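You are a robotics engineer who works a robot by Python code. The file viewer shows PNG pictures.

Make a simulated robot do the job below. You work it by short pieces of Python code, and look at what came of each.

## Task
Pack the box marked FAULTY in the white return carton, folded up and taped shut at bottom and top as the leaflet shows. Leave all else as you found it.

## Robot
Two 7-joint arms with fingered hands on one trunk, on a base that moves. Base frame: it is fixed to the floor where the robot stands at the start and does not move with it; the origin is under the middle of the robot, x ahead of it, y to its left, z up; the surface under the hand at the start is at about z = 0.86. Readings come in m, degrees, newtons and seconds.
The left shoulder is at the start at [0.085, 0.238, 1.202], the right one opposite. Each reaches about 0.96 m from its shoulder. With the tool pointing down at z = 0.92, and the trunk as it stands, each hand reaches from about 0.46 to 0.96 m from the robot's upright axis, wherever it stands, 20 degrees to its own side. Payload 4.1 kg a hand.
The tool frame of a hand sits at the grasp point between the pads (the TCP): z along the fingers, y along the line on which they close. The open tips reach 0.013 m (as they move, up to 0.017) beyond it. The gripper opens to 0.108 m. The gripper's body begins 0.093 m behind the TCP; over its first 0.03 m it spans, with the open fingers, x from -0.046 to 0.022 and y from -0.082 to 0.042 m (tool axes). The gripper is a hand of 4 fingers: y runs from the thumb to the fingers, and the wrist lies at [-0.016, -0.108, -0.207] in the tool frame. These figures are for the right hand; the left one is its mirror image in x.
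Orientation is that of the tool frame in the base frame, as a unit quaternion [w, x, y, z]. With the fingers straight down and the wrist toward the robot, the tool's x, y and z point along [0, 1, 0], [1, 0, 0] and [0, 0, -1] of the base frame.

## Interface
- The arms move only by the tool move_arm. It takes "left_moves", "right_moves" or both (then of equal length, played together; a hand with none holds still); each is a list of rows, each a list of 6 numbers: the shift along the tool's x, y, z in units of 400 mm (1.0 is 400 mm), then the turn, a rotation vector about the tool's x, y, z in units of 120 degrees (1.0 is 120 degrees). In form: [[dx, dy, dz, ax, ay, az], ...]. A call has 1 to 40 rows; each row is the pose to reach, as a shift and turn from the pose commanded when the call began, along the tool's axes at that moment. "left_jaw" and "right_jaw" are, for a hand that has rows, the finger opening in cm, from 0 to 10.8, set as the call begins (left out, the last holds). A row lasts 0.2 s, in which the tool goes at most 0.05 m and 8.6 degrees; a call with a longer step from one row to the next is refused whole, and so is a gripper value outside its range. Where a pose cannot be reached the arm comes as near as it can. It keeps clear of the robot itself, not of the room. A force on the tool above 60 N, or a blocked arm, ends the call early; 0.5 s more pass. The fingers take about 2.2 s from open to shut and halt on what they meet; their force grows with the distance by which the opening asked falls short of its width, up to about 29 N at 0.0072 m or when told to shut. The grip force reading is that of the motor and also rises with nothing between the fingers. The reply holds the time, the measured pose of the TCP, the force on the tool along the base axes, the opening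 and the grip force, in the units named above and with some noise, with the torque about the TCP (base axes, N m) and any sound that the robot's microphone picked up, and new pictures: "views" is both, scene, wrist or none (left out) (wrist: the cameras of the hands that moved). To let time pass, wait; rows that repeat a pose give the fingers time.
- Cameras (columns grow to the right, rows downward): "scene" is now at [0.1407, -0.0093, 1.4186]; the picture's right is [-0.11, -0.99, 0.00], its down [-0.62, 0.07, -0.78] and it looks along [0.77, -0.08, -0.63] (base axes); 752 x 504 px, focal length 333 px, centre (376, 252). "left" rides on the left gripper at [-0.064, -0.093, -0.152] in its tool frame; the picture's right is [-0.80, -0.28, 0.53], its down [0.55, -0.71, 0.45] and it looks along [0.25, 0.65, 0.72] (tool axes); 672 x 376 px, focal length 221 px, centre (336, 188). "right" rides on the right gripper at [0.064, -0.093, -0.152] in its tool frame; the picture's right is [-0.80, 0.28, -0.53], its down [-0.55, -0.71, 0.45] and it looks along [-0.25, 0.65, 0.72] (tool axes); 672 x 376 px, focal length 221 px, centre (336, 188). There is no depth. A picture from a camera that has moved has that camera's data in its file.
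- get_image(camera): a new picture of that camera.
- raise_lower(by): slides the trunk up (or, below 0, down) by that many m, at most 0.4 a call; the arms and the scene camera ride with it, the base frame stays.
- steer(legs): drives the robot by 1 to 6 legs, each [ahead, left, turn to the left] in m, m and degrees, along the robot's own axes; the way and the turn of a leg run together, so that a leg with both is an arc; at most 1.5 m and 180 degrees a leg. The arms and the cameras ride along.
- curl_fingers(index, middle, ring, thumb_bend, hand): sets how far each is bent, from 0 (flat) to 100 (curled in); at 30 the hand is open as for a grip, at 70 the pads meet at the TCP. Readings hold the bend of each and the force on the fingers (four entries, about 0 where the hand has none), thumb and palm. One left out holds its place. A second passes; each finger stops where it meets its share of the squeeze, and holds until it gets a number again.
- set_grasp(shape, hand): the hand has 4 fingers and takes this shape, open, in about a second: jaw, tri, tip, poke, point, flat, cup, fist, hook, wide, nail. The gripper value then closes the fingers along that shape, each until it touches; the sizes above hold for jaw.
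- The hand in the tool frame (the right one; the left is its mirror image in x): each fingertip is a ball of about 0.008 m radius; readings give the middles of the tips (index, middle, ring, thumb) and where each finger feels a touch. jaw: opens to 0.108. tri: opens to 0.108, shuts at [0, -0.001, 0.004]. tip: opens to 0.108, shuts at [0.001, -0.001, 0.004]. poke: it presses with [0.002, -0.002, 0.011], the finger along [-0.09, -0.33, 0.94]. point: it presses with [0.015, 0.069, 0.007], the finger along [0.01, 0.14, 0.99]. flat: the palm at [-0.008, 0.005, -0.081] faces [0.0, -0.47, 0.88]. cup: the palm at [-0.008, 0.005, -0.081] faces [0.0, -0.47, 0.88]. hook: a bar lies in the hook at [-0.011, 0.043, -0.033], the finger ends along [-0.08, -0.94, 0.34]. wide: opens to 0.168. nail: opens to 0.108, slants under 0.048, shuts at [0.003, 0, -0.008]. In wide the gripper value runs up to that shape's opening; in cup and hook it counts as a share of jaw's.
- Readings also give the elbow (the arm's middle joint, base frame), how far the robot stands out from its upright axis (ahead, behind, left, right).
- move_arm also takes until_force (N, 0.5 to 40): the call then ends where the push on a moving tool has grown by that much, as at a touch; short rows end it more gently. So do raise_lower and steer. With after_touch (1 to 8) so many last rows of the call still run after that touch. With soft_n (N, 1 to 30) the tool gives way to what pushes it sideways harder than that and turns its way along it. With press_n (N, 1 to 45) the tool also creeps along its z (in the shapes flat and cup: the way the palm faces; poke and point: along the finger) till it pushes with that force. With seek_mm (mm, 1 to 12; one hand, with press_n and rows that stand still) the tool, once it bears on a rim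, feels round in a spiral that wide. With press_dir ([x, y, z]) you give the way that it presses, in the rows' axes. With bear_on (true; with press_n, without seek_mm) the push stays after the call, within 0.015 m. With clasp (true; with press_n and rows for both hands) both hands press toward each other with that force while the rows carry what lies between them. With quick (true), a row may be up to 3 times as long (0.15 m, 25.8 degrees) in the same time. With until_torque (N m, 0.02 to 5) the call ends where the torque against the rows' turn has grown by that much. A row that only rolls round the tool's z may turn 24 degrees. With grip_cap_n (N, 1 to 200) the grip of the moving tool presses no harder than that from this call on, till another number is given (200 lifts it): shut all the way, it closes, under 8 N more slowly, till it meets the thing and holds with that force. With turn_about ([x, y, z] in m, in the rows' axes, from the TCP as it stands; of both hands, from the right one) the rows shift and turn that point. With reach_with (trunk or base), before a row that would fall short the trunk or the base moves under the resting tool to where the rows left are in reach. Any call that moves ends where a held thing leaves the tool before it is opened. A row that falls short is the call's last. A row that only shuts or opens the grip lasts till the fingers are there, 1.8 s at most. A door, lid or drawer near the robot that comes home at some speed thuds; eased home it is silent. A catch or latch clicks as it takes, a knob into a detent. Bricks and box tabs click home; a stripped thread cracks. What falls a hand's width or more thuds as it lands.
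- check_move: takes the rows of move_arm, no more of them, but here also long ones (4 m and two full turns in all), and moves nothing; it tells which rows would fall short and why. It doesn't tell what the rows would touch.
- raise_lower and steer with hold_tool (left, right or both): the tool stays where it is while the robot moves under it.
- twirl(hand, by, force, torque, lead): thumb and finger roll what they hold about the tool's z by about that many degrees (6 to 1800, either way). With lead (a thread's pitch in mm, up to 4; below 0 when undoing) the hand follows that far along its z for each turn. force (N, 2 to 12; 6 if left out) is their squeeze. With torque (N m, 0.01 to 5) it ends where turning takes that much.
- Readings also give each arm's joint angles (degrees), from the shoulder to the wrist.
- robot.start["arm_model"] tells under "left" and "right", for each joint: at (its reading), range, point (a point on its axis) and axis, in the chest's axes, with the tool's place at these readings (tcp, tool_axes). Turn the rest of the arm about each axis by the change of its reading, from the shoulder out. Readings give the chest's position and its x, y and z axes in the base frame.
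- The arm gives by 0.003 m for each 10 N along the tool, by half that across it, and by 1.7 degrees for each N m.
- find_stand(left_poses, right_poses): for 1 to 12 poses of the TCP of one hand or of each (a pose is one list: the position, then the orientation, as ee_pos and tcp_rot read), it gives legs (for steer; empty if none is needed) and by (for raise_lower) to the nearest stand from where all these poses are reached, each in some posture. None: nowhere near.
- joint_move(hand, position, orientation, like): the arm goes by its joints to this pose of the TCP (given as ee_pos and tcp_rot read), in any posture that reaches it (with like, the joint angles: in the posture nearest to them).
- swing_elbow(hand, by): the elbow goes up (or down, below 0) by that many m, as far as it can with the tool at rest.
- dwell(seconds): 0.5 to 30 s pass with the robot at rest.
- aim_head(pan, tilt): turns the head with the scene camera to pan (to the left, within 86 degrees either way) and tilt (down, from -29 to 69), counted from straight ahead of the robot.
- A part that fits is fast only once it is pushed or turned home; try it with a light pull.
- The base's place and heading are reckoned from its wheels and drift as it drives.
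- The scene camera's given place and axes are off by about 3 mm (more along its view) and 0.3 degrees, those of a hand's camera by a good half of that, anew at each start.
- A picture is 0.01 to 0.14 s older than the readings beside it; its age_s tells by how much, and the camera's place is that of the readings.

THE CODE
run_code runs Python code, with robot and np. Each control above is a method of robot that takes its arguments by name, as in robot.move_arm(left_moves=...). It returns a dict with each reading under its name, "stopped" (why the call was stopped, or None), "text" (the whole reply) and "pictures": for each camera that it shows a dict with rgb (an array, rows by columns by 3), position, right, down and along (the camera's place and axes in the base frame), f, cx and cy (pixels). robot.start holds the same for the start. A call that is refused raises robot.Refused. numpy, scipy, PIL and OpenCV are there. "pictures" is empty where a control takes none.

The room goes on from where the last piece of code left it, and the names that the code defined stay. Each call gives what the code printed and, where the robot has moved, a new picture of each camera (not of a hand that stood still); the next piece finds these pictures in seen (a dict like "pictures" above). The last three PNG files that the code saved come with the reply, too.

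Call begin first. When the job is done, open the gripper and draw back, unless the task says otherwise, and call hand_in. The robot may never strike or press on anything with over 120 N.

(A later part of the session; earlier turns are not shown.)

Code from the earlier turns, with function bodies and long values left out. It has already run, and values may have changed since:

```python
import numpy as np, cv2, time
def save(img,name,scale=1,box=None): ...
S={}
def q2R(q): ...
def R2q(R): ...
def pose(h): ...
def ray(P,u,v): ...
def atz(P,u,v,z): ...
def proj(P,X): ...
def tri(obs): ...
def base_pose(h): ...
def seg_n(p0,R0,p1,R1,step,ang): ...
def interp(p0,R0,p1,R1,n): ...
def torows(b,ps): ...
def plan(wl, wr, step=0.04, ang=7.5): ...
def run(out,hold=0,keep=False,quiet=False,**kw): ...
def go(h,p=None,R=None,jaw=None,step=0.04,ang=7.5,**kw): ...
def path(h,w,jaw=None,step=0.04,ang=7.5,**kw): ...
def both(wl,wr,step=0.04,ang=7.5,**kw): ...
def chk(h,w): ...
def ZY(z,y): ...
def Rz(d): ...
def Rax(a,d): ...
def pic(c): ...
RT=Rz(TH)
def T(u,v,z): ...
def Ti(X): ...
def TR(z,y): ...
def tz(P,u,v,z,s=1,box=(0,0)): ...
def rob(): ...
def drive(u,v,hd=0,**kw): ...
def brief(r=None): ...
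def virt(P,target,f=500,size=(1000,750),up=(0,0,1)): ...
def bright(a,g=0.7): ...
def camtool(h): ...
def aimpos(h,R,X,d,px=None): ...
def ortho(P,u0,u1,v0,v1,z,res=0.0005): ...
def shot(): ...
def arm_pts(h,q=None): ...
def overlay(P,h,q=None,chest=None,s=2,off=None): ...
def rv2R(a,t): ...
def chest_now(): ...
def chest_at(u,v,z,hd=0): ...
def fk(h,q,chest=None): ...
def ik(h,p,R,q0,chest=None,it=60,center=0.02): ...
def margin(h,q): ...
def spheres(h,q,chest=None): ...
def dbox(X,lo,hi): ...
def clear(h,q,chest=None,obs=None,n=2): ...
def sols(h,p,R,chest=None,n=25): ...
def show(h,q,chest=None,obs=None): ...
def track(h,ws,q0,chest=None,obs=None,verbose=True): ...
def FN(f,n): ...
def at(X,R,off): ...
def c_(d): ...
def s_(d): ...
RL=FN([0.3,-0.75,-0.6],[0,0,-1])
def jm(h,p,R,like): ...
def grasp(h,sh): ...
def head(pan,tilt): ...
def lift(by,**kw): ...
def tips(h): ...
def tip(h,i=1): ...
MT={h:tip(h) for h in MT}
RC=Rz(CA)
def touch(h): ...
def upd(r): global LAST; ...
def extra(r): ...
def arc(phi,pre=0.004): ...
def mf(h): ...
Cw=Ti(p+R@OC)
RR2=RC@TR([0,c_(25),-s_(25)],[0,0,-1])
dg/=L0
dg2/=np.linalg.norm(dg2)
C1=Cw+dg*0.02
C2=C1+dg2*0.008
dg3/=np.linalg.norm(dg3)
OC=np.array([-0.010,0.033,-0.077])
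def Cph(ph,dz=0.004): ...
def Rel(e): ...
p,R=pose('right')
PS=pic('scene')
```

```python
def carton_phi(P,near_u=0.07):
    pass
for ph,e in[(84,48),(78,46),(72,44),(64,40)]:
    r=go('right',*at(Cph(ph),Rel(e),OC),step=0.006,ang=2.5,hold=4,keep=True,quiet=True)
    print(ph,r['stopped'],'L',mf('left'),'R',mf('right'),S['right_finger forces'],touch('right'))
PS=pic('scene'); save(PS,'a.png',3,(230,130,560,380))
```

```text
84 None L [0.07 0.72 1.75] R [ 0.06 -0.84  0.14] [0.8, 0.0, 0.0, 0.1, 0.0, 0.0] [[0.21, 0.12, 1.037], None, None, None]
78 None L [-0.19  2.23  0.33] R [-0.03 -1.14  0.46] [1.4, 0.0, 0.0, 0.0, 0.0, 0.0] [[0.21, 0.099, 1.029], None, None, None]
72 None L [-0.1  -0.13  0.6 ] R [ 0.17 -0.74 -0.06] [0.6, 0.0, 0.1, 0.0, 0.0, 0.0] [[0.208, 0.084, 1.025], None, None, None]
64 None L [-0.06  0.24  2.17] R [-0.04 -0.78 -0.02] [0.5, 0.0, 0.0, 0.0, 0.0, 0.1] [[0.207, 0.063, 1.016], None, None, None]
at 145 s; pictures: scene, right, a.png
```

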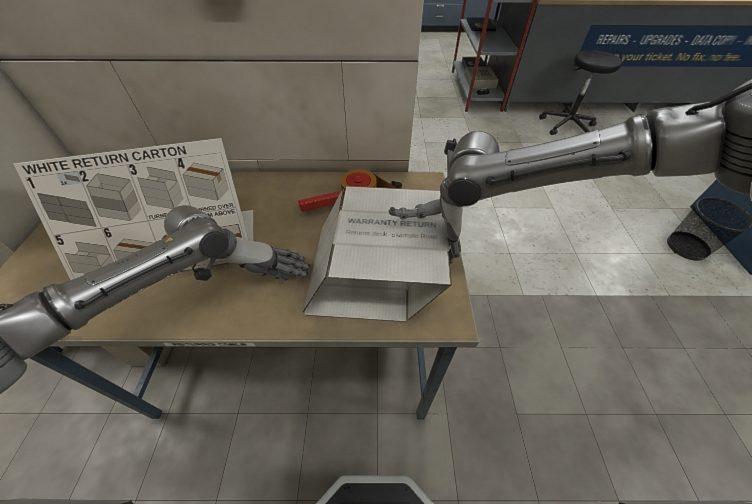

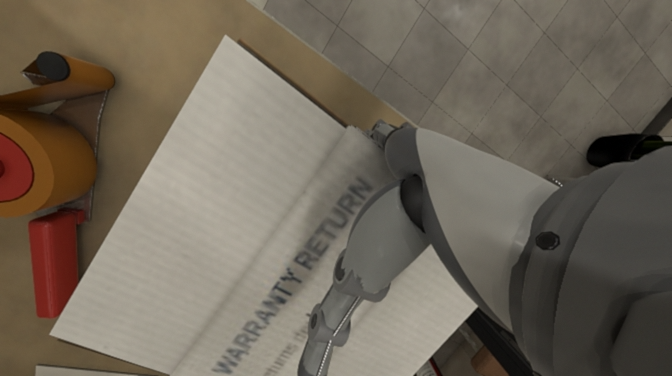

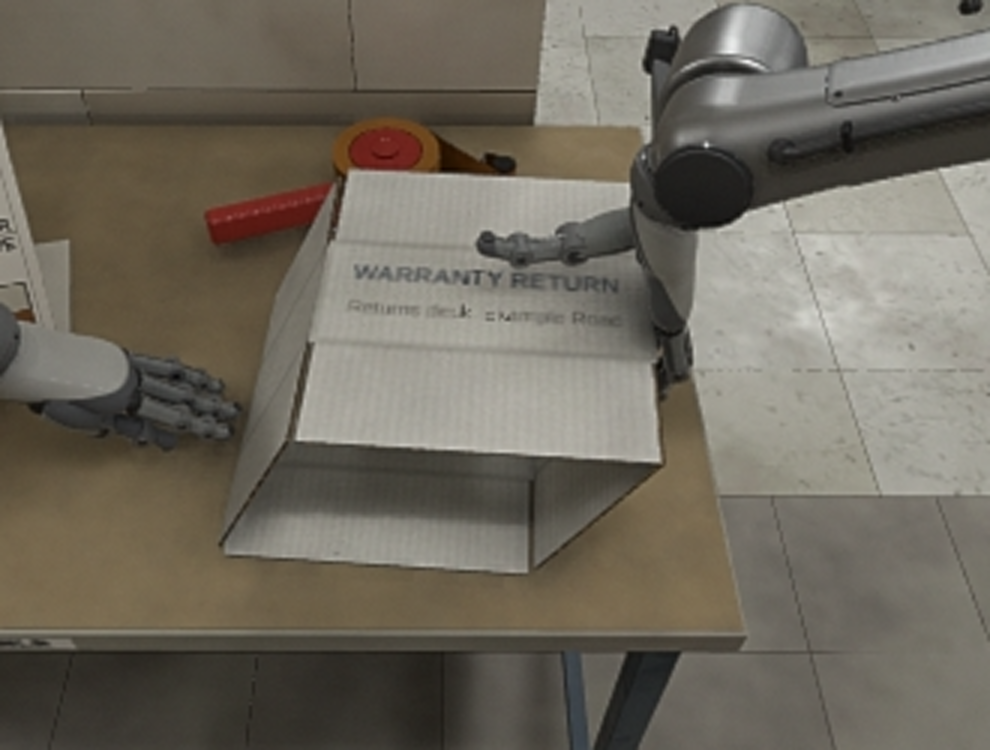

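```python
RL2=FN([0.3*0.89/0.8,-0.75*0.89/0.8,-0.46],[0,0,-1])
print(track('left',[at((0.210,0.395,0.8645),RL2,MT['left'])],S['left_joint angles']))
r=go('left',*at((0.210,0.395,0.8655),RL2,MT['left']),ang=3,keep=True,quiet=True)
MW=tip('right'); print(MW,tips('left'))
def Tph(ph,rr=0.11): return np.array([0.199-0.0115*c_(ph),0.138-rr*c_(ph)-0.010*s_(ph),0.862+rr*s_(ph)-0.010*c_(ph)])
r=go('right',*at(Cph(78),Rel(42),OC),step=0.008,ang=2.5,keep=True,quiet=True)
for ph,e,rr in[(90,35,0.10),(100,35,0.11),(110,38,0.12),(120,42,0.125),(128,45,0.125)]:
    r=go('right',*at(Tph(ph,rr),Rel(e),MW),step=0.006,ang=2.5,hold=3,keep=True,quiet=True)
    print(ph,r['stopped'],'L',mf('left'),'R',mf('right'),S['right_finger forces'],touch('right'),touch('left'),S['left_finger forces'])
    if r['stopped'] or np.linalg.norm(mf('right'))>8: break
PS=pic('scene'); save(PS,'a.png',3,(200,130,530,380))
```

```text
l [0.156 0.497 0.841] [ 29.  51. -44.  93.  82. -51. -42.] m 48 err 0.0 elb [-0.18  0.73  1.14] (0.039, 'palm', 'table')
[ 28.809   51.3508 -44.2044  93.1798  81.6862 -50.9871 -41.6884]
[-0.0105  0.0905 -0.0189] [[0.1846 0.3991 0.8707]
 [0.2114 0.3969 0.8683]
 [0.2288 0.4138 0.8727]
 [0.1652 0.4431 0.8754]]
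90 None L [-0.33  1.71  1.01] R [ 0.01 -1.9   0.1 ] [0.3, 1.5, 0.0, 0.0, 0.1, 0.1] [[0.219, 0.131, 0.962], [0.201, 0.132, 0.962], None, None] [None, [0.21, 0.391, 0.864], None, None] [0.0, 3.9, 0.0, 0.0, 0.1, 0.1]
100 None L [-0.34  2.58  0.6 ] R [-0.32 -1.99  0.06] [0.4, 1.9, 0.1, 0.0, 0.1, 0.0] [[0.219, 0.15, 0.971], [0.202, 0.151, 0.97], None, None] [None, [0.212, 0.384, 0.875], None, None] [0.0, 2.6, 0.0, 0.0, 0.0, 0.1]
110 None L [ 0.29  1.79 -0.16] R [-0.09 -1.69  0.44] [0.0, 1.6, 0.1, 0.0, 0.0, 0.0] [None, [0.205, 0.174, 0.974], None, None] [[0.185, 0.399, 0.861], [0.21, 0.39, 0.865], None, None] [0.3, 3.3, 0.0, 0.0, 0.0, 0.1]
120 None L [-0.06  1.84 -0.29] R [-0.12 -1.88  0.64] [0.1, 1.4, 0.0, 0.0, 0.1, 0.0] [None, [0.202, 0.196, 0.969], None, None] [None, [0.21, 0.392, 0.871], None, None] [0.0, 2.6, 0.0, 0.1, 0.0, 0.0]
128 None L [ 0.25  1.02 -0.45] R [ 0.26 -1.62  0.87] [0.0, 1.1, 0.1, 0.0, 0.0, 0.1] [None, [0.203, 0.21, 0.957], None, None] [None, [0.209, 0.394, 0.868], None, None] [0.0, 3.0, 0.0, 0.0, 0.1, 0.0]
at 158 s; pictures: scene, right, left, a.png
```

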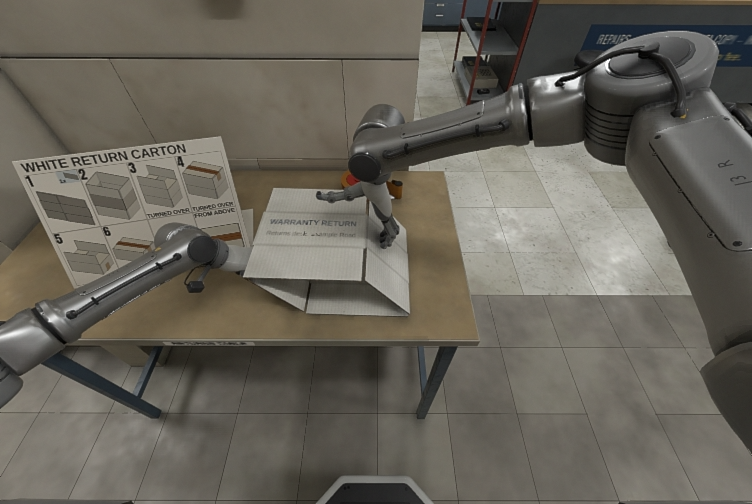

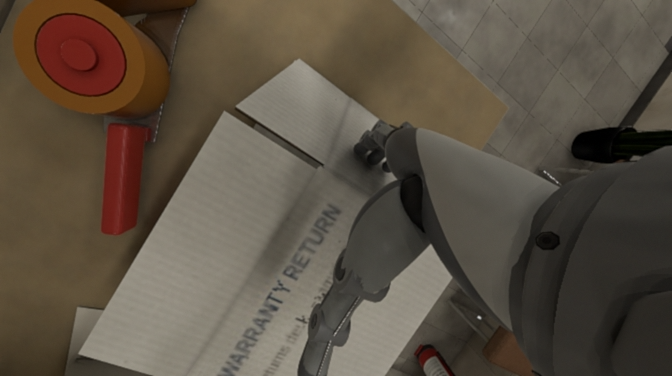

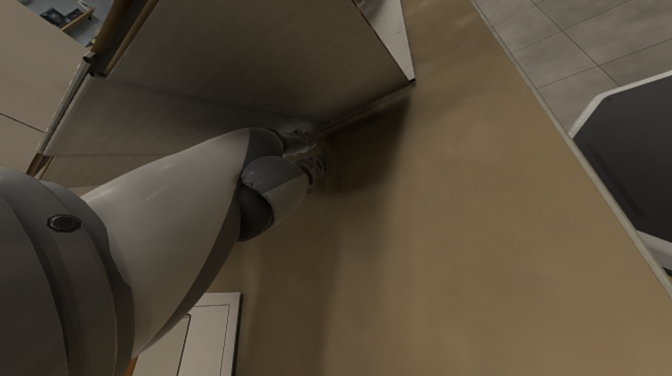

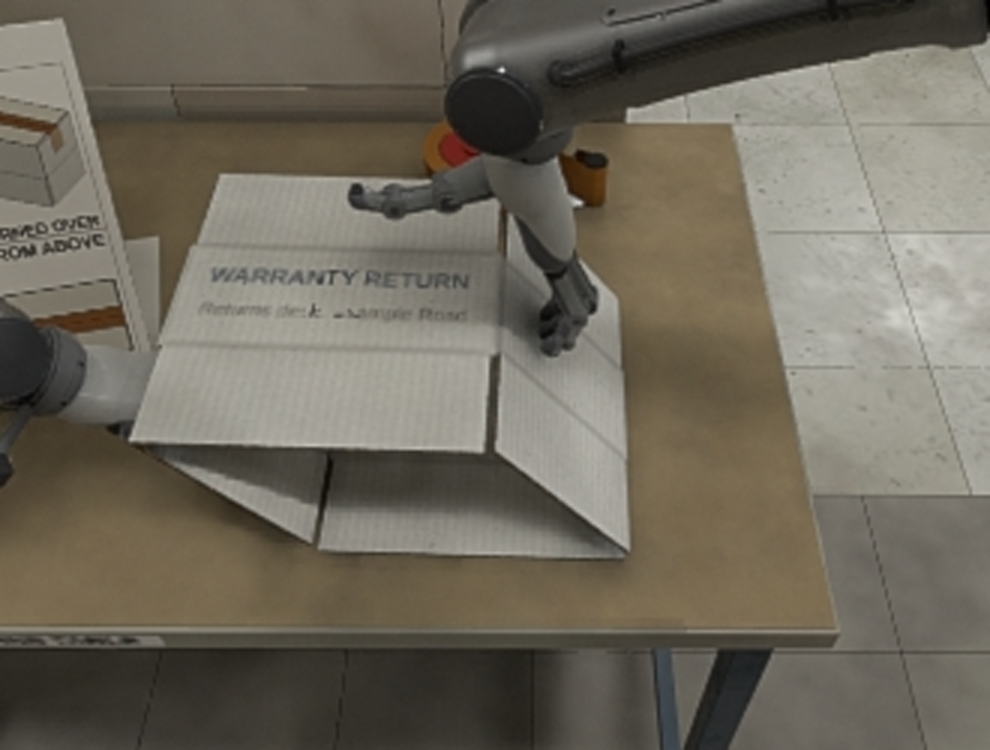

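```python
r=upd(robot.dwell(seconds=4)); print(mf('right'),S['right_finger forces'])
for ph,e,rr in[(118,42,0.125),(108,38,0.12),(100,35,0.12),(92,35,0.12),(84,35,0.12),(76,33,0.12)]:
    r=go('right',*at(Tph(ph,rr),Rel(e),MW),step=0.006,ang=2.5,hold=3,keep=True,quiet=True)
    print(ph,r['stopped'],'R',mf('right'),S['right_finger forces'],touch('right'))
PS=pic('scene'); save(PS,'a.png',3,(200,130,530,380))
```

```text
[ 0.2  -1.5   0.48] [0.1, 1.3, 0.0, 0.0, 0.0, 0.1]
118 None R [ 0.24 -0.27  0.19] [0.0, 0.5, 0.0, 0.0, 0.0, 0.0] [None, [0.205, 0.193, 0.973], None, None]
108 None R [-0.11  0.2   0.  ] [0.0, 0.0, 0.1, 0.0, 0.0, 0.0] None
100 None R [ 0.22 -0.31 -0.39] [0.0, 0.0, 0.0, 0.0, 0.0, 0.0] None
92 None R [-0.01 -0.02  0.26] [0.1, 0.0, 0.1, 0.1, 0.0, 0.1] None
84 None R [ 0.14 -0.12  0.12] [0.0, 0.0, 0.0, 0.0, 0.0, 0.0] None
76 None R [-0.16  0.26  0.12] [0.0, 0.0, 0.0, 0.0, 0.0, 0.0] None
at 172 s; pictures: scene, right, left, a.png
```

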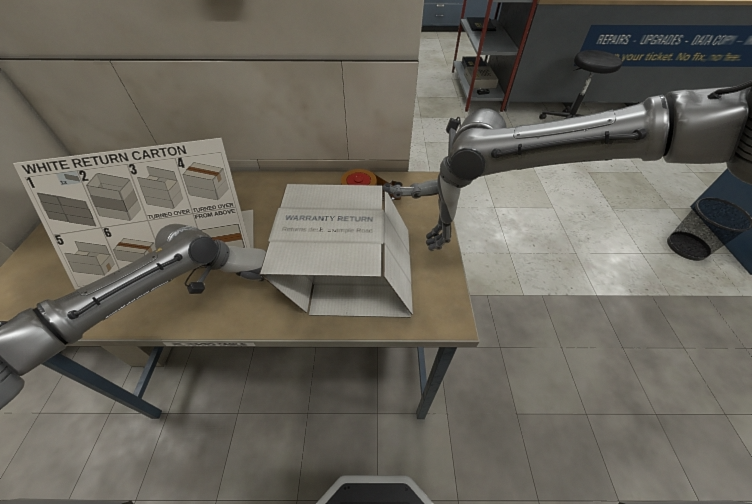

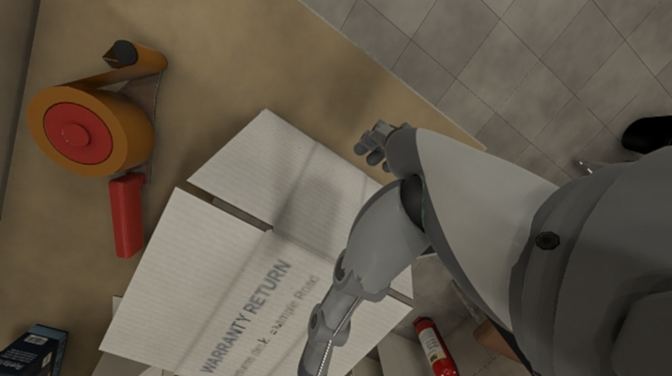

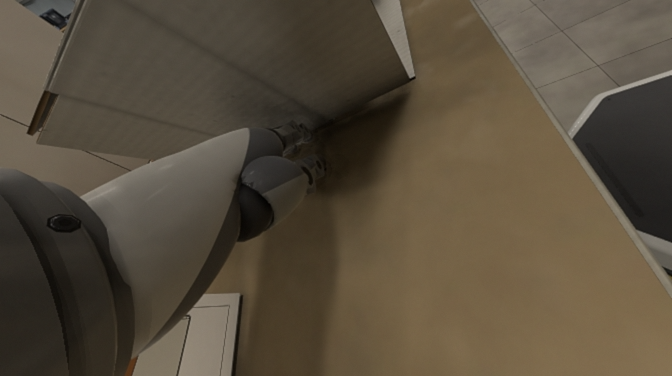

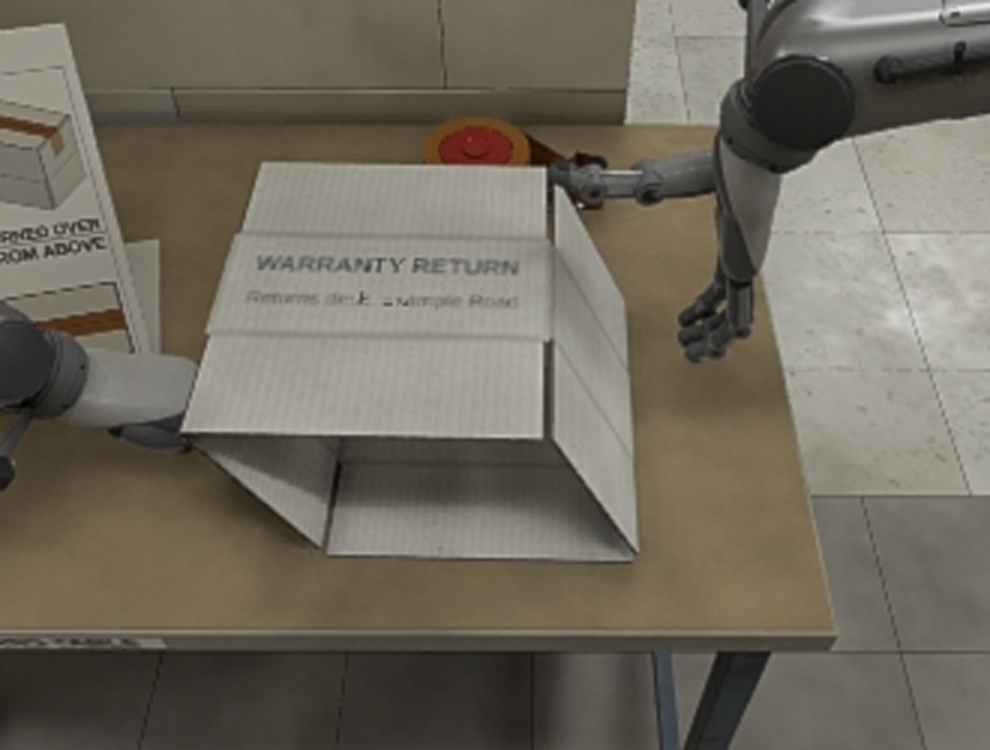

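```python
bx=(200,130)
for uv in[(328,554),(633,561)]: print('bot',tz(PS,*uv,0.862,3,bx))
for z in(1.02,):
    for uv in[(182,432),(543,438),(261,163),(547,168),(207,331),(551,338),(235,236),(552,241)]: print('top',tz(PS,*uv,z,3,bx))
CA=-2.5; RC=Rz(CA)
def clasp_pose(h,cen,a,half,yaw=None,roll0=40):
    # cen: carton centre (table coords); a: turn about the carton's long axis (near end up)
    Q=Rz(CA if yaw is None else yaw); s=1 if h=='left' else -1; b=roll0-a
    R=RT@Q@ZY([0,-s,0],[s_(b),0,-c_(b)]); off=np.array([0.006*s,0,0.004])
    return at(np.array(cen)+Q@np.array([0,s*half,0]),R,off)
cen=np.array([0.203,0.262,0.947])
for h in('left','right'):
    w=[clasp_pose(h,cen,0,0.19),clasp_pose(h,cen,0,0.13),clasp_pose(h,[0.16,0.23,1.05],0,0.13),clasp_pose(h,[0.14,0.22,1.05],45,0.13),clasp_pose(h,[0.13,0.22,1.04],90,0.13),clasp_pose(h,[0.13,0.22,0.995],90,0.13),clasp_pose(h,[0.13,0.22,0.995],90,0.17)]
    track(h,w,S[h+'_joint angles'])
```

```text
bot [0.076  0.3754 0.862 ]
bot [0.0701 0.1411 0.862 ]
top [0.0768 0.4458 1.02  ]
top [0.0721 0.2119 1.02  ]
top [0.3502 0.4416 1.02  ]
top [0.344  0.2062 1.02  ]
top [0.1646 0.4478 1.02  ]
top [0.1582 0.2055 1.02  ]
top [0.2624 0.4465 1.02  ]
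top [0.257  0.2033 1.02  ]
l [0.216 0.456 0.951] [ 25.  46. -27.  81. 108. -53.  64.] m 52 err 0.0 elb [-0.19  0.71  1.11] (0.004, 'palm', 'leaflet')
l [0.213 0.396 0.951] [ 25.  43. -30.  87. 101. -47.  73.] m 57 err 0.0 elb [-0.18  0.7   1.09] (0.032, 'palm', 'leaflet')
l [0.17  0.364 1.054] [ 24.  52. -31. 111.  89. -43.  97.] m 33 err 0.0 elb [-0.2   0.74  1.13] (0.07, 'palm', 'table')
l [0.152 0.354 1.049] [ 36.  53. -36. 102. 109. -67. 126.] m 34 err 0.0 elb [-0.14  0.73  1.17] (0.122, 'cam', 'leaflet')
l [0.14  0.354 1.035] [ 48.  48. -46.  80. 133. -90. 146.] m 25 err 0.0 elb [-0.09  0.69  1.19] (0.062, 'cam', 'leaflet')
l [0.14  0.354 0.99 ] [ 47.  45. -49.  74. 131. -90. 141.] m 25 err 0.0 elb [-0.08  0.68  1.18] (0.045, 'cam', 'leaflet')
l [0.141 0.394 0.99 ] [ 47.  47. -49.  71. 133. -93. 137.] m 22 err 0.0 elb [-0.09  0.69  1.18] (0.022, 'cam', 'leaflet')
r [0.199 0.068 0.951] [  65.   58. -112.   97.   73.   22.  133.] m 14 err 0.0 elb [-0.07 -0.27  1.28] (0.047, 'palm', 'table')
r [0.202 0.128 0.951] [ 58.  54. -95.  99.  89.   8. 114.] m 42 err 0.0 elb [-0.08 -0.26  1.24] (0.044, 'palm', 'table')
r [0.159 0.096 1.054] [  73.   68. -103.  117.  117.    8.   94.] m 27 err 0.0 elb [-0.1  -0.31  1.35] (0.07, 'palm', 'table')
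r [0.14  0.086 1.049] [ 59.  68. -73. 107. 130. -40. 117.] m 27 err 0.0 elb [-0.12 -0.32  1.3 ] (0.146, 'palm', 'table')
r [0.128 0.086 1.035] [ 54.  56. -63.  85. 145. -76. 140.] m 19 err 0.0 elb [-0.09 -0.28  1.25] (0.147, 'palm', 'table')
r [0.128 0.086 0.99 ] [ 50.  52. -61.  81. 141. -77. 138.] m 21 err 0.0 elb [-0.09 -0.26  1.21] (0.102, 'palm', 'table')
r [0.126 0.046 0.99 ] [ 48.  54. -58.  79. 140. -82. 136.] m 23 err 0.0 elb [-0.1  -0.28  1.21] (0.104, 'palm', 'table')
at 172 s; pictures: none, as the robot has not moved
```

```python
cen=np.array([0.203,0.19,0.947])
pr,Rr=clasp_pose('right',cen+[0,0,0.02],0,0.20)
r=path('right',[(pose('right')[0]+RT@[0,-0.08,0.02],None)],quiet=True)
grasp('right','jaw')
r=go('right',pr,Rr,jaw=7,quiet=True); print(S['right_joint angles'])
r=path('left',[at((0.210,0.395,0.869),RL2,MT['left']),at((0.209,0.323,0.869),RL2,MT['left'])],step=0.008,quiet=True)
r=path('left',[at((0.16,0.44,0.885),RL2,MT['left']),at((0.12,0.45,0.96),RL,MT['left'])],quiet=True)
grasp('left','jaw')
pl,Rl=clasp_pose('left',cen+[-0.06,0,0.03],0,0.235)
track('left',[(pl,Rl)],S['left_joint angles'])
PS=pic('scene'); save(PS,'a.png',3,(200,130,530,380)); brief()
```

```text
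[33.1, 62.1, -50.7, 92.0, 127.9, -29.9, 62.3]
l [0.158 0.429 0.981] [ 20.  54. -31. 100. 106. -42.  75.] m 27 err 0.0 elb [-0.23  0.75  1.13] (0.074, 'palm', 'table')
l p [0.0656 0.5539 0.9541] z [-0.05  0.14 -0.99] y [ 0.37 -0.92 -0.15] F [0.7 0.4 0.3] T [ 0.02 -0.06  0.01] op 0.1056 g 0.1 ff [0.0, 0.0, 0.0, 0.0, 0.0, 0.0]
r p [ 0.1992 -0.0133  0.9706] z [ 0.04  1.   -0.  ] y [ 0.64 -0.03 -0.77] F [ 0.2 -1.1  0.1] T [-0.03  0.02  0.01] op 0.0715 g 0.1 ff [0.1, 0.0, 0.0, 0.0, 0.0, 0.0]
at 182 s; pictures: scene, right, left, a.png
```

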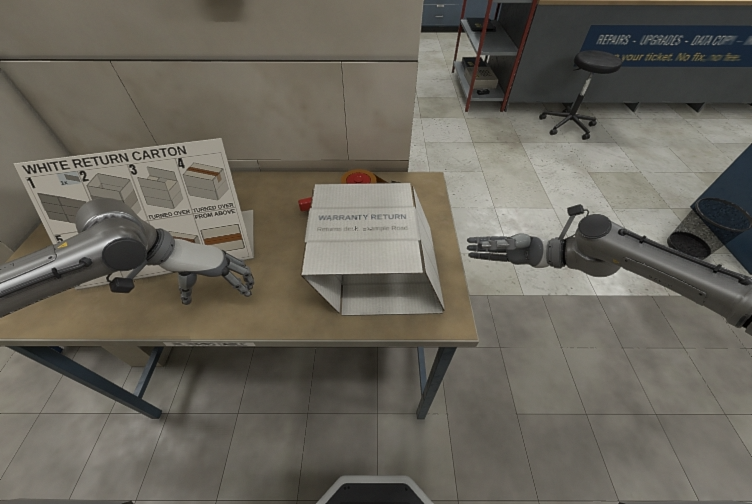

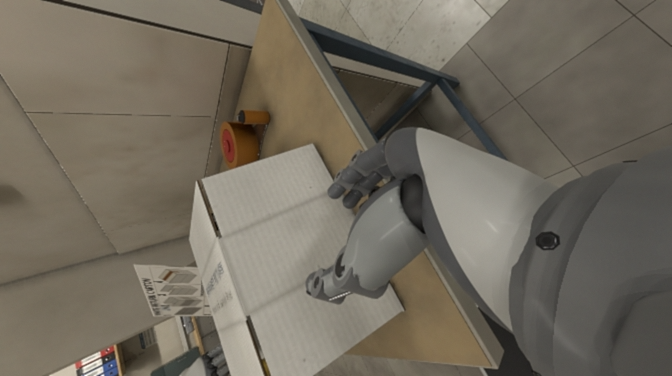

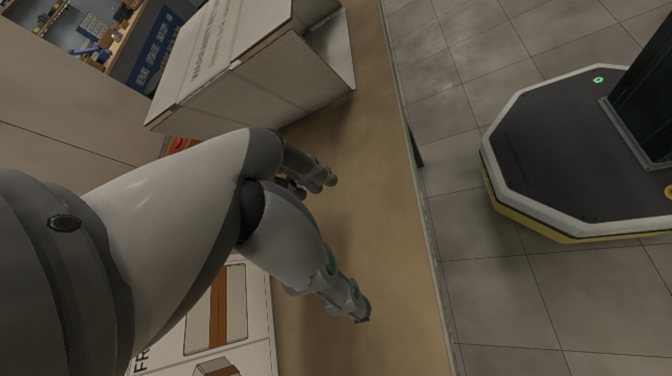

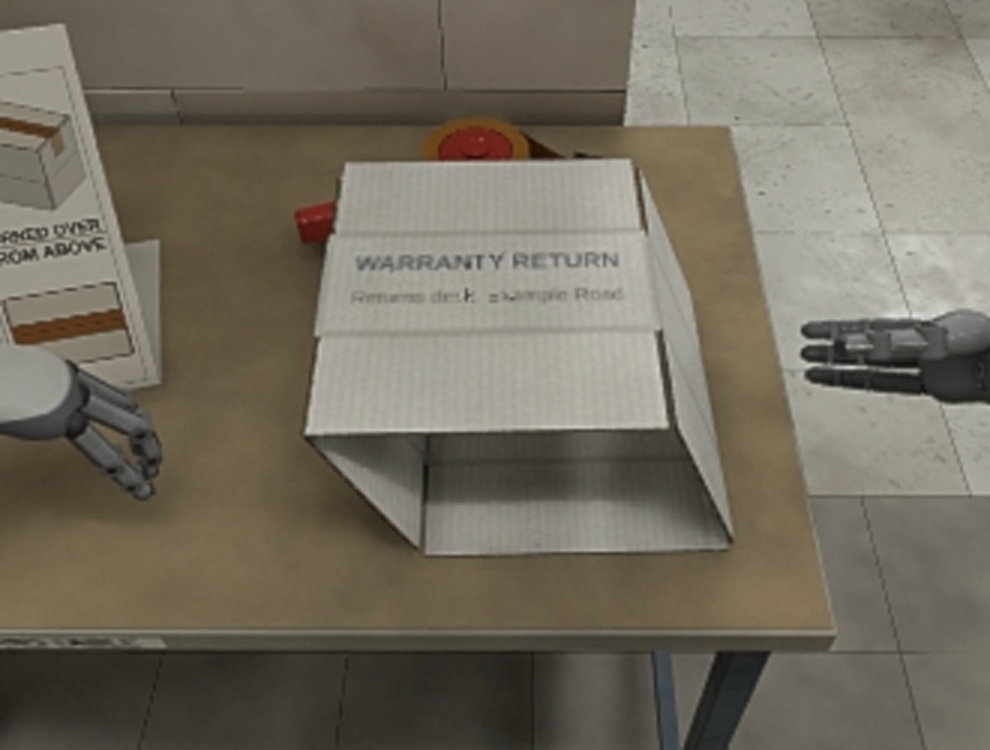

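```python
for uv in[(426,555),(728,549)]: print('bot',tz(PS,*uv,0.862,3,bx))
for uv in[(306,434),(668,428),(345,163),(631,159),(315,335),(661,331),(330,235),(644,231)]: print('top',tz(PS,*uv,1.022,3,bx))
r=go('left',pl,Rl,jaw=7)
print(tips('left'),tips('right'))
```

```text
bot [0.0751 0.2996 0.862 ]
bot [0.0803 0.0664 0.862 ]
top [0.0737 0.3643 1.022 ]
top [0.0786 0.13   1.022 ]
top [0.3485 0.3716 1.022 ]
top [0.3538 0.1361 1.022 ]
top [0.1593 0.3703 1.022 ]
top [0.1631 0.1274 1.022 ]
top [0.2619 0.3729 1.022 ]
top [0.2664 0.1318 1.022 ]
l p [0.1581 0.4293 0.9817] z [-0.04 -1.    0.  ] y [ 0.64 -0.03 -0.76] F [-0.8 -0.8 -0.4] T [-0.02 -0.03  0.01] op 0.0709 g 0.0 ff [0.0, 0.0, 0.1, 0.0, 0.1, 0.0]
r p [ 0.1991 -0.0136  0.9706] z [ 0.04  1.   -0.  ] y [ 0.64 -0.03 -0.77] F [-0.1 -0.6 -0.5] T [ 0.02 -0.01  0.02] op 0.0715 g 0.1 ff [0.0, 0.1, 0.0, 0.0, 0.0, 0.0]
[[0.1913 0.4245 0.9552]
 [0.1783 0.4238 0.9419]
 [0.1645 0.4284 0.931 ]
 [0.1266 0.4279 1.0121]] [[ 0.2338 -0.01    0.9425]
 [ 0.219  -0.0105  0.9312]
 [ 0.2062 -0.0143  0.9208]
 [ 0.1676 -0.0098  1.0003]]
at 186 s; pictures: scene, left
```

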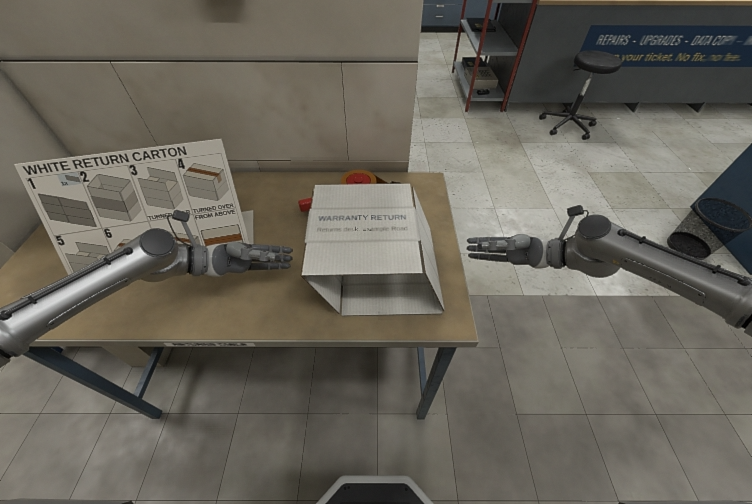

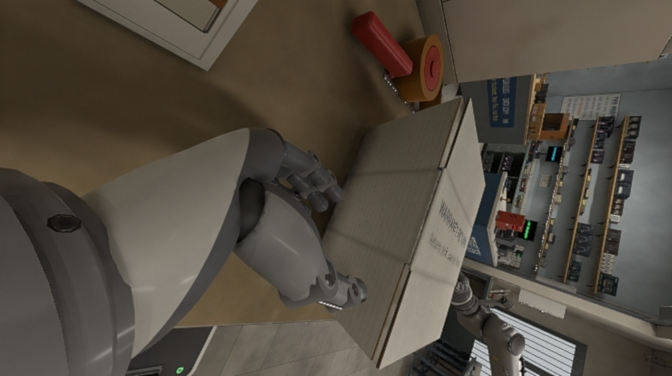

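```python
CA=1.0; cen=np.array([0.2135,0.19,0.947])
r=both([clasp_pose('left',cen,0,0.195)],[clasp_pose('right',cen,0,0.15)],step=0.02,quiet=True)
r=both([clasp_pose('left',cen,0,0.135)],[clasp_pose('right',cen,0,0.13)],step=0.005,hold=2,keep=True)
for half in(0.130,0.127,0.125):
    r=both([clasp_pose('left',cen,0,half)],[clasp_pose('right',cen,0,half)],step=0.002,hold=3,keep=True,quiet=True)
    print(half,mf('left'),mf('right'),S['left_finger forces'],S['right_finger forces'])
    if abs(mf('left')[1])>7: break
print(touch('left'),touch('right'))
PS=pic('scene'); save(PS,'a.png',3,(200,130,530,380))
```

```text
l p [0.2161 0.3282 0.9509] z [ 0.02 -1.    0.  ] y [ 0.64  0.01 -0.77] F [ 0.2  0.8 -0.2] T [-0.    0.03 -0.02] op 0.0688 g 0.1 ff [0.0, 0.0, 0.0, 0.1, 1.2, 0.1]
r p [0.221  0.0549 0.9511] z [-0.02  1.   -0.  ] y [ 0.65  0.01 -0.76] F [ 0.1 -0.8  0.5] T [-0.09 -0.01 -0.01] op 0.0715 g 0.0 ff [0.0, 1.5, 0.0, 0.0, 0.1, 0.0]
  + left_mean force : [0.42, 1.22, 0.51]
  touch l [None, None, None, [0.185, 0.316, 0.986]]
  + right_mean force : [-0.72, -2.42, 0.1]
  touch r [None, [0.238, 0.069, 0.909], None, None]
0.13 [0.04 6.16 0.54] [ 0.08 -5.49 -0.26] [0.0, 4.4, 0.1, 0.0, 1.9, 0.0] [0.0, 4.2, 0.0, 0.1, 1.4, 0.0]
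0.127 [-0.06 12.55 -0.46] [ -0.18 -12.62  -0.38] [0.5, 6.2, 0.0, 0.0, 5.6, 0.0] [0.0, 7.3, 0.1, 0.0, 5.2, 0.0]
[[0.256, 0.314, 0.924], [0.237, 0.313, 0.912], None, [0.185, 0.313, 0.987]] [None, [0.238, 0.067, 0.911], None, [0.189, 0.065, 0.989]]
at 195 s; pictures: scene, right, left, a.png
```

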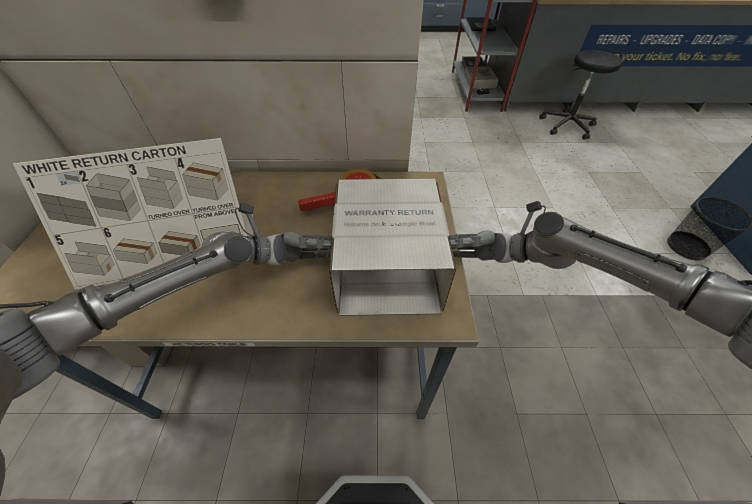

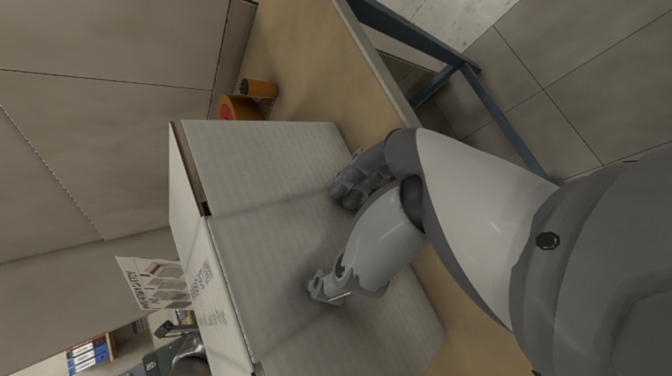

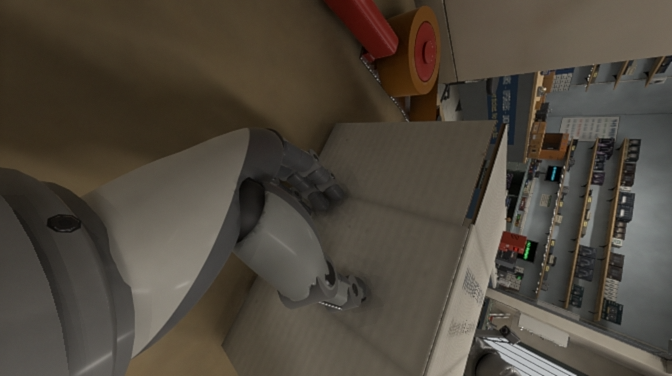

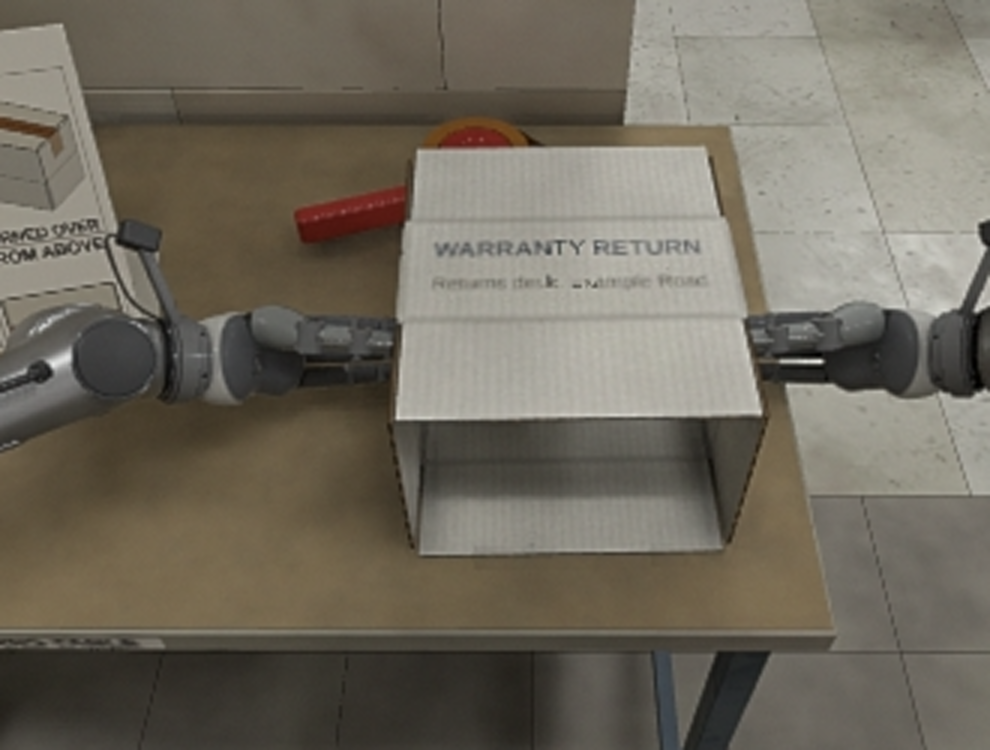

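```python
H=0.128
def cl2(ws,**kw):
    return both([clasp_pose('left',c,a,hf,yaw=y) for c,a,hf,y in ws],[clasp_pose('right',c,a,hf,yaw=y) for c,a,hf,y in ws],keep=True,**kw)
r=cl2([(cen,0,H,1),(cen+[0,0,0.03],0,H,1)],step=0.008,hold=2)
r=cl2([([0.17,0.2,1.055],0,H,0)],step=0.015,quiet=True); print(mf('left'),mf('right'))
for a in(30,60,90):
    r=cl2([([0.17,0.2,1.055],a,H,0)],ang=4,hold=2,quiet=True); print(a,mf('left'),mf('right'),r['stopped'],S['left_joint angles'],S['right_joint angles'],clear('left',S['left_joint angles']))
    if abs(mf('left')[1])<4: break
brief(r)
PS=pic('scene'); save(PS,'a.png',3,(200,100,530,380))
```

```text
l p [0.2167 0.3272 0.9798] z [ 0.02 -1.   -0.01] y [ 0.64  0.02 -0.77] F [-0.1  9.9 -0.1] T [ 0.17 -0.    0.07] op 0.0709 g 0.0 ff [0.0, 6.9, 0.1, 0.0, 2.5, 0.0]
r p [0.22   0.0539 0.9812] z [-0.02  1.   -0.01] y [ 0.65  0.   -0.76] F [ 0.2 -8.5 -0.2] T [-0.28 -0.01 -0.05] op 0.0698 g 0.2 ff [0.0, 7.4, 0.1, 0.0, 2.0, 0.0]
  + left_mean force : [3.58, 9.66, -0.19]
  touch l [None, [0.238, 0.314, 0.94], None, [0.185, 0.314, 1.016]]
  + right_mean force : [-4.03, -9.71, -0.62]
  touch r [None, [0.239, 0.066, 0.941], None, [0.188, 0.066, 1.017]]
  off left [ 0.0029  0.0044 -0.0011] 0.6
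  off right [-0.002  -0.0037  0.0003] 0.8
[-0.31 11.08 -0.9 ] [  0.4  -11.04  -0.5 ]
30 [ 0.25 11.53 -1.07] [ -0.37 -11.35   0.21] None [44.2, 60.1, -52.6, 107.6, 106.4, -43.9, 120.9] [59.2, 68.4, -73.5, 103.9, 130.5, -35.9, 102.1] [(0.147, 'cam', 'leaflet'), (0.156, 'palm', 'table')]
60 [ 0.2  11.19 -1.27] [ -0.4  -11.48  -0.34] None [51.1, 55.7, -53.9, 93.9, 124.9, -64.2, 131.0] [63.2, 62.0, -73.7, 89.5, 142.5, -60.2, 116.2] [(0.099, 'cam', 'leaflet'), (0.16, 'palm', 'table')]
90 [ 0.35 11.39 -0.94] [ -0.38 -11.15   0.73] None [55.4, 48.7, -55.4, 76.0, 139.4, -84.0, 143.9] [60.2, 52.7, -65.3, 72.3, 147.2, -85.6, 136.2] [(0.064, 'cam', 'leaflet'), (0.164, 'palm', 'table')]
l p [0.1748 0.3358 1.052 ] z [ 0.01 -1.   -0.01] y [-0.76 -0.   -0.65] F [ 0.8 10.3 -1.5] T [ 0.13 -0.07 -0.02] op 0.0681 g 1.0 ff [6.2, 0.1, 0.0, 0.0, 4.5, 0.0]
r p [0.1729 0.063  1.0521] z [-0.    1.   -0.01] y [-0.76 -0.01 -0.65] F [ -0.8 -11.2   0.2] T [0.04 0.01 0.1 ] op 0.0655 g 0.6 ff [0.1, 6.1, 0.1, 0.1, 4.7, 0.0]
  + left_mean force : [4.83, 10.32, -0.94]
  touch l [[0.149, 0.323, 1.013], None, None, [0.208, 0.324, 1.082]]
  + right_mean force : [-4.76, -10.09, 0.73]
  touch r [None, [0.135, 0.075, 1.038], None, [0.207, 0.076, 1.082]]
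at 206 s; pictures: scene, right, left, a.png
```

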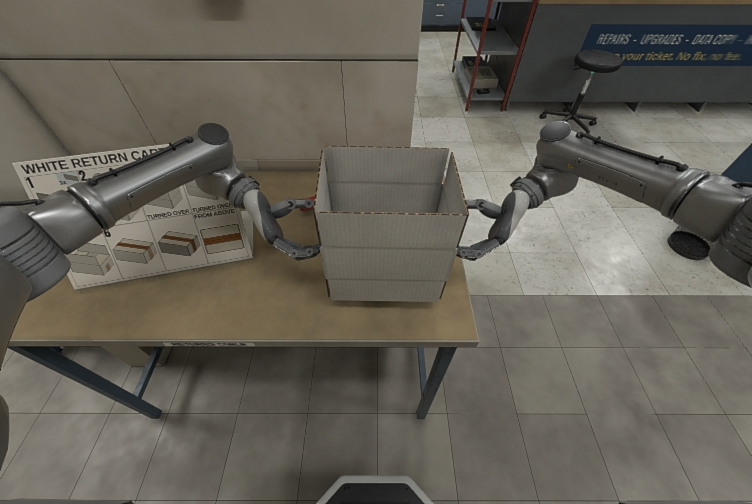

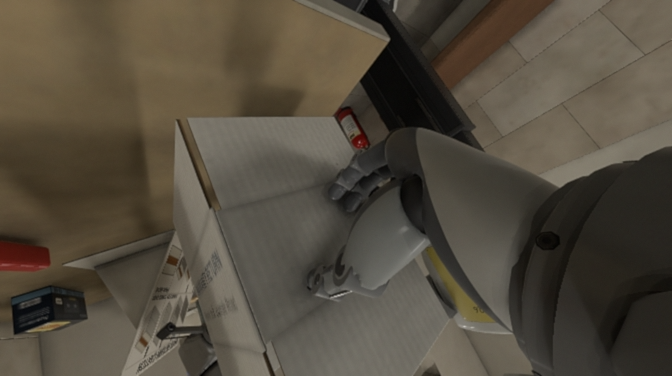

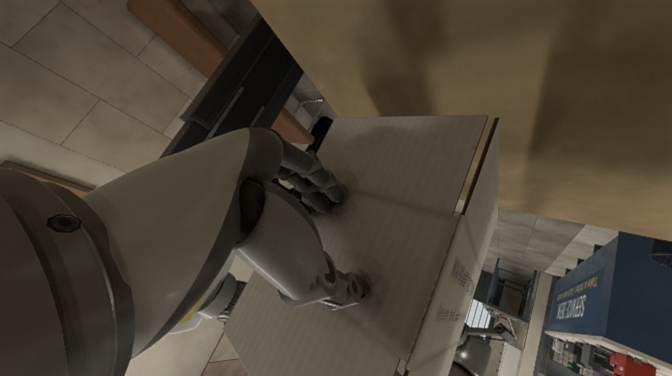

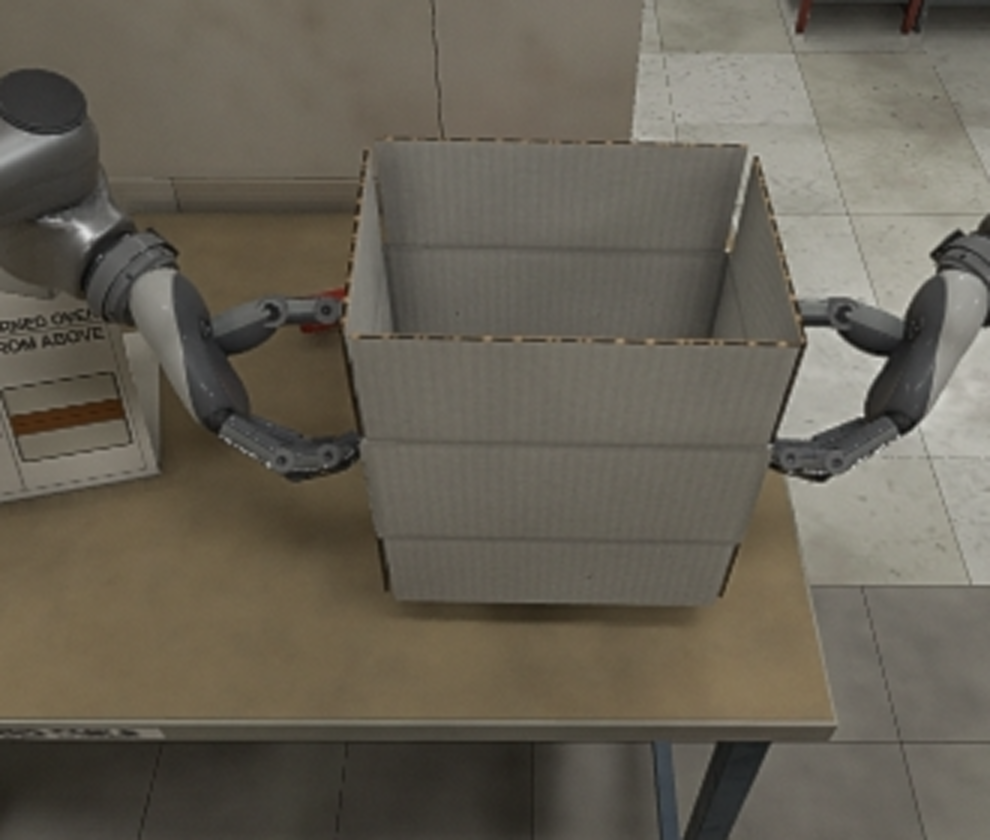

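```python
r=cl2([([0.155,0.2,1.008],90,H,0)],step=0.01,hold=3,quiet=True); print(mf('left'),mf('right'))
for z in(1.002,0.999,0.996,0.994,0.992):
    r=cl2([([0.155,0.2,z],90,H,0)],step=0.002,hold=3,quiet=True); fz=mf('left')[2]+mf('right')[2]; print(z,mf('left'),mf('right'))
    if fz>0.6: break
zc=z
r=upd(robot.dwell(seconds=5))
r=cl2([([0.155,0.2,zc],90,0.134,0)],step=0.002,quiet=True)
r=cl2([([0.155,0.2,zc],90,0.15,0)],step=0.006,hold=3)
PS=pic('scene'); save(PS,'a.png',3,(200,100,530,380))
save(ortho(PS,0.0,0.32,0.0,0.4,1.133),'b.png')
```

```text
[ 0.44 11.25 -1.26] [ -0.13 -10.97  -0.07]
1.002 [ 0.6  10.81 -0.85] [ -0.19 -10.61   0.84]
0.999 [ 0.47 11.19 -0.01] [  0.35 -10.47   2.1 ]
l p [0.1571 0.3537 0.9961] z [-0. -1. -0.] y [-0.77  0.   -0.64] F [-0.1 -0.2 -0.1] T [-0.    0.01 -0.03] op 0.0711 g 0.0 ff [0.0, 0.0, 0.0, 0.0, 0.0, 0.0]
r p [0.159  0.0478 0.9942] z [-0.  1. -0.] y [-0.76 -0.   -0.65] F [ 0.7 -0.1  0.3] T [ 0.01  0.03 -0.01] op 0.0697 g 0.0 ff [0.1, 0.0, 0.0, 0.0, 0.1, 0.1]
  + left_mean force : [0.13, 0.04, 0.08]
  + right_mean force : [0.0, -0.05, -0.04]
at 218 s; pictures: scene, right, left, a.png, b.png
```

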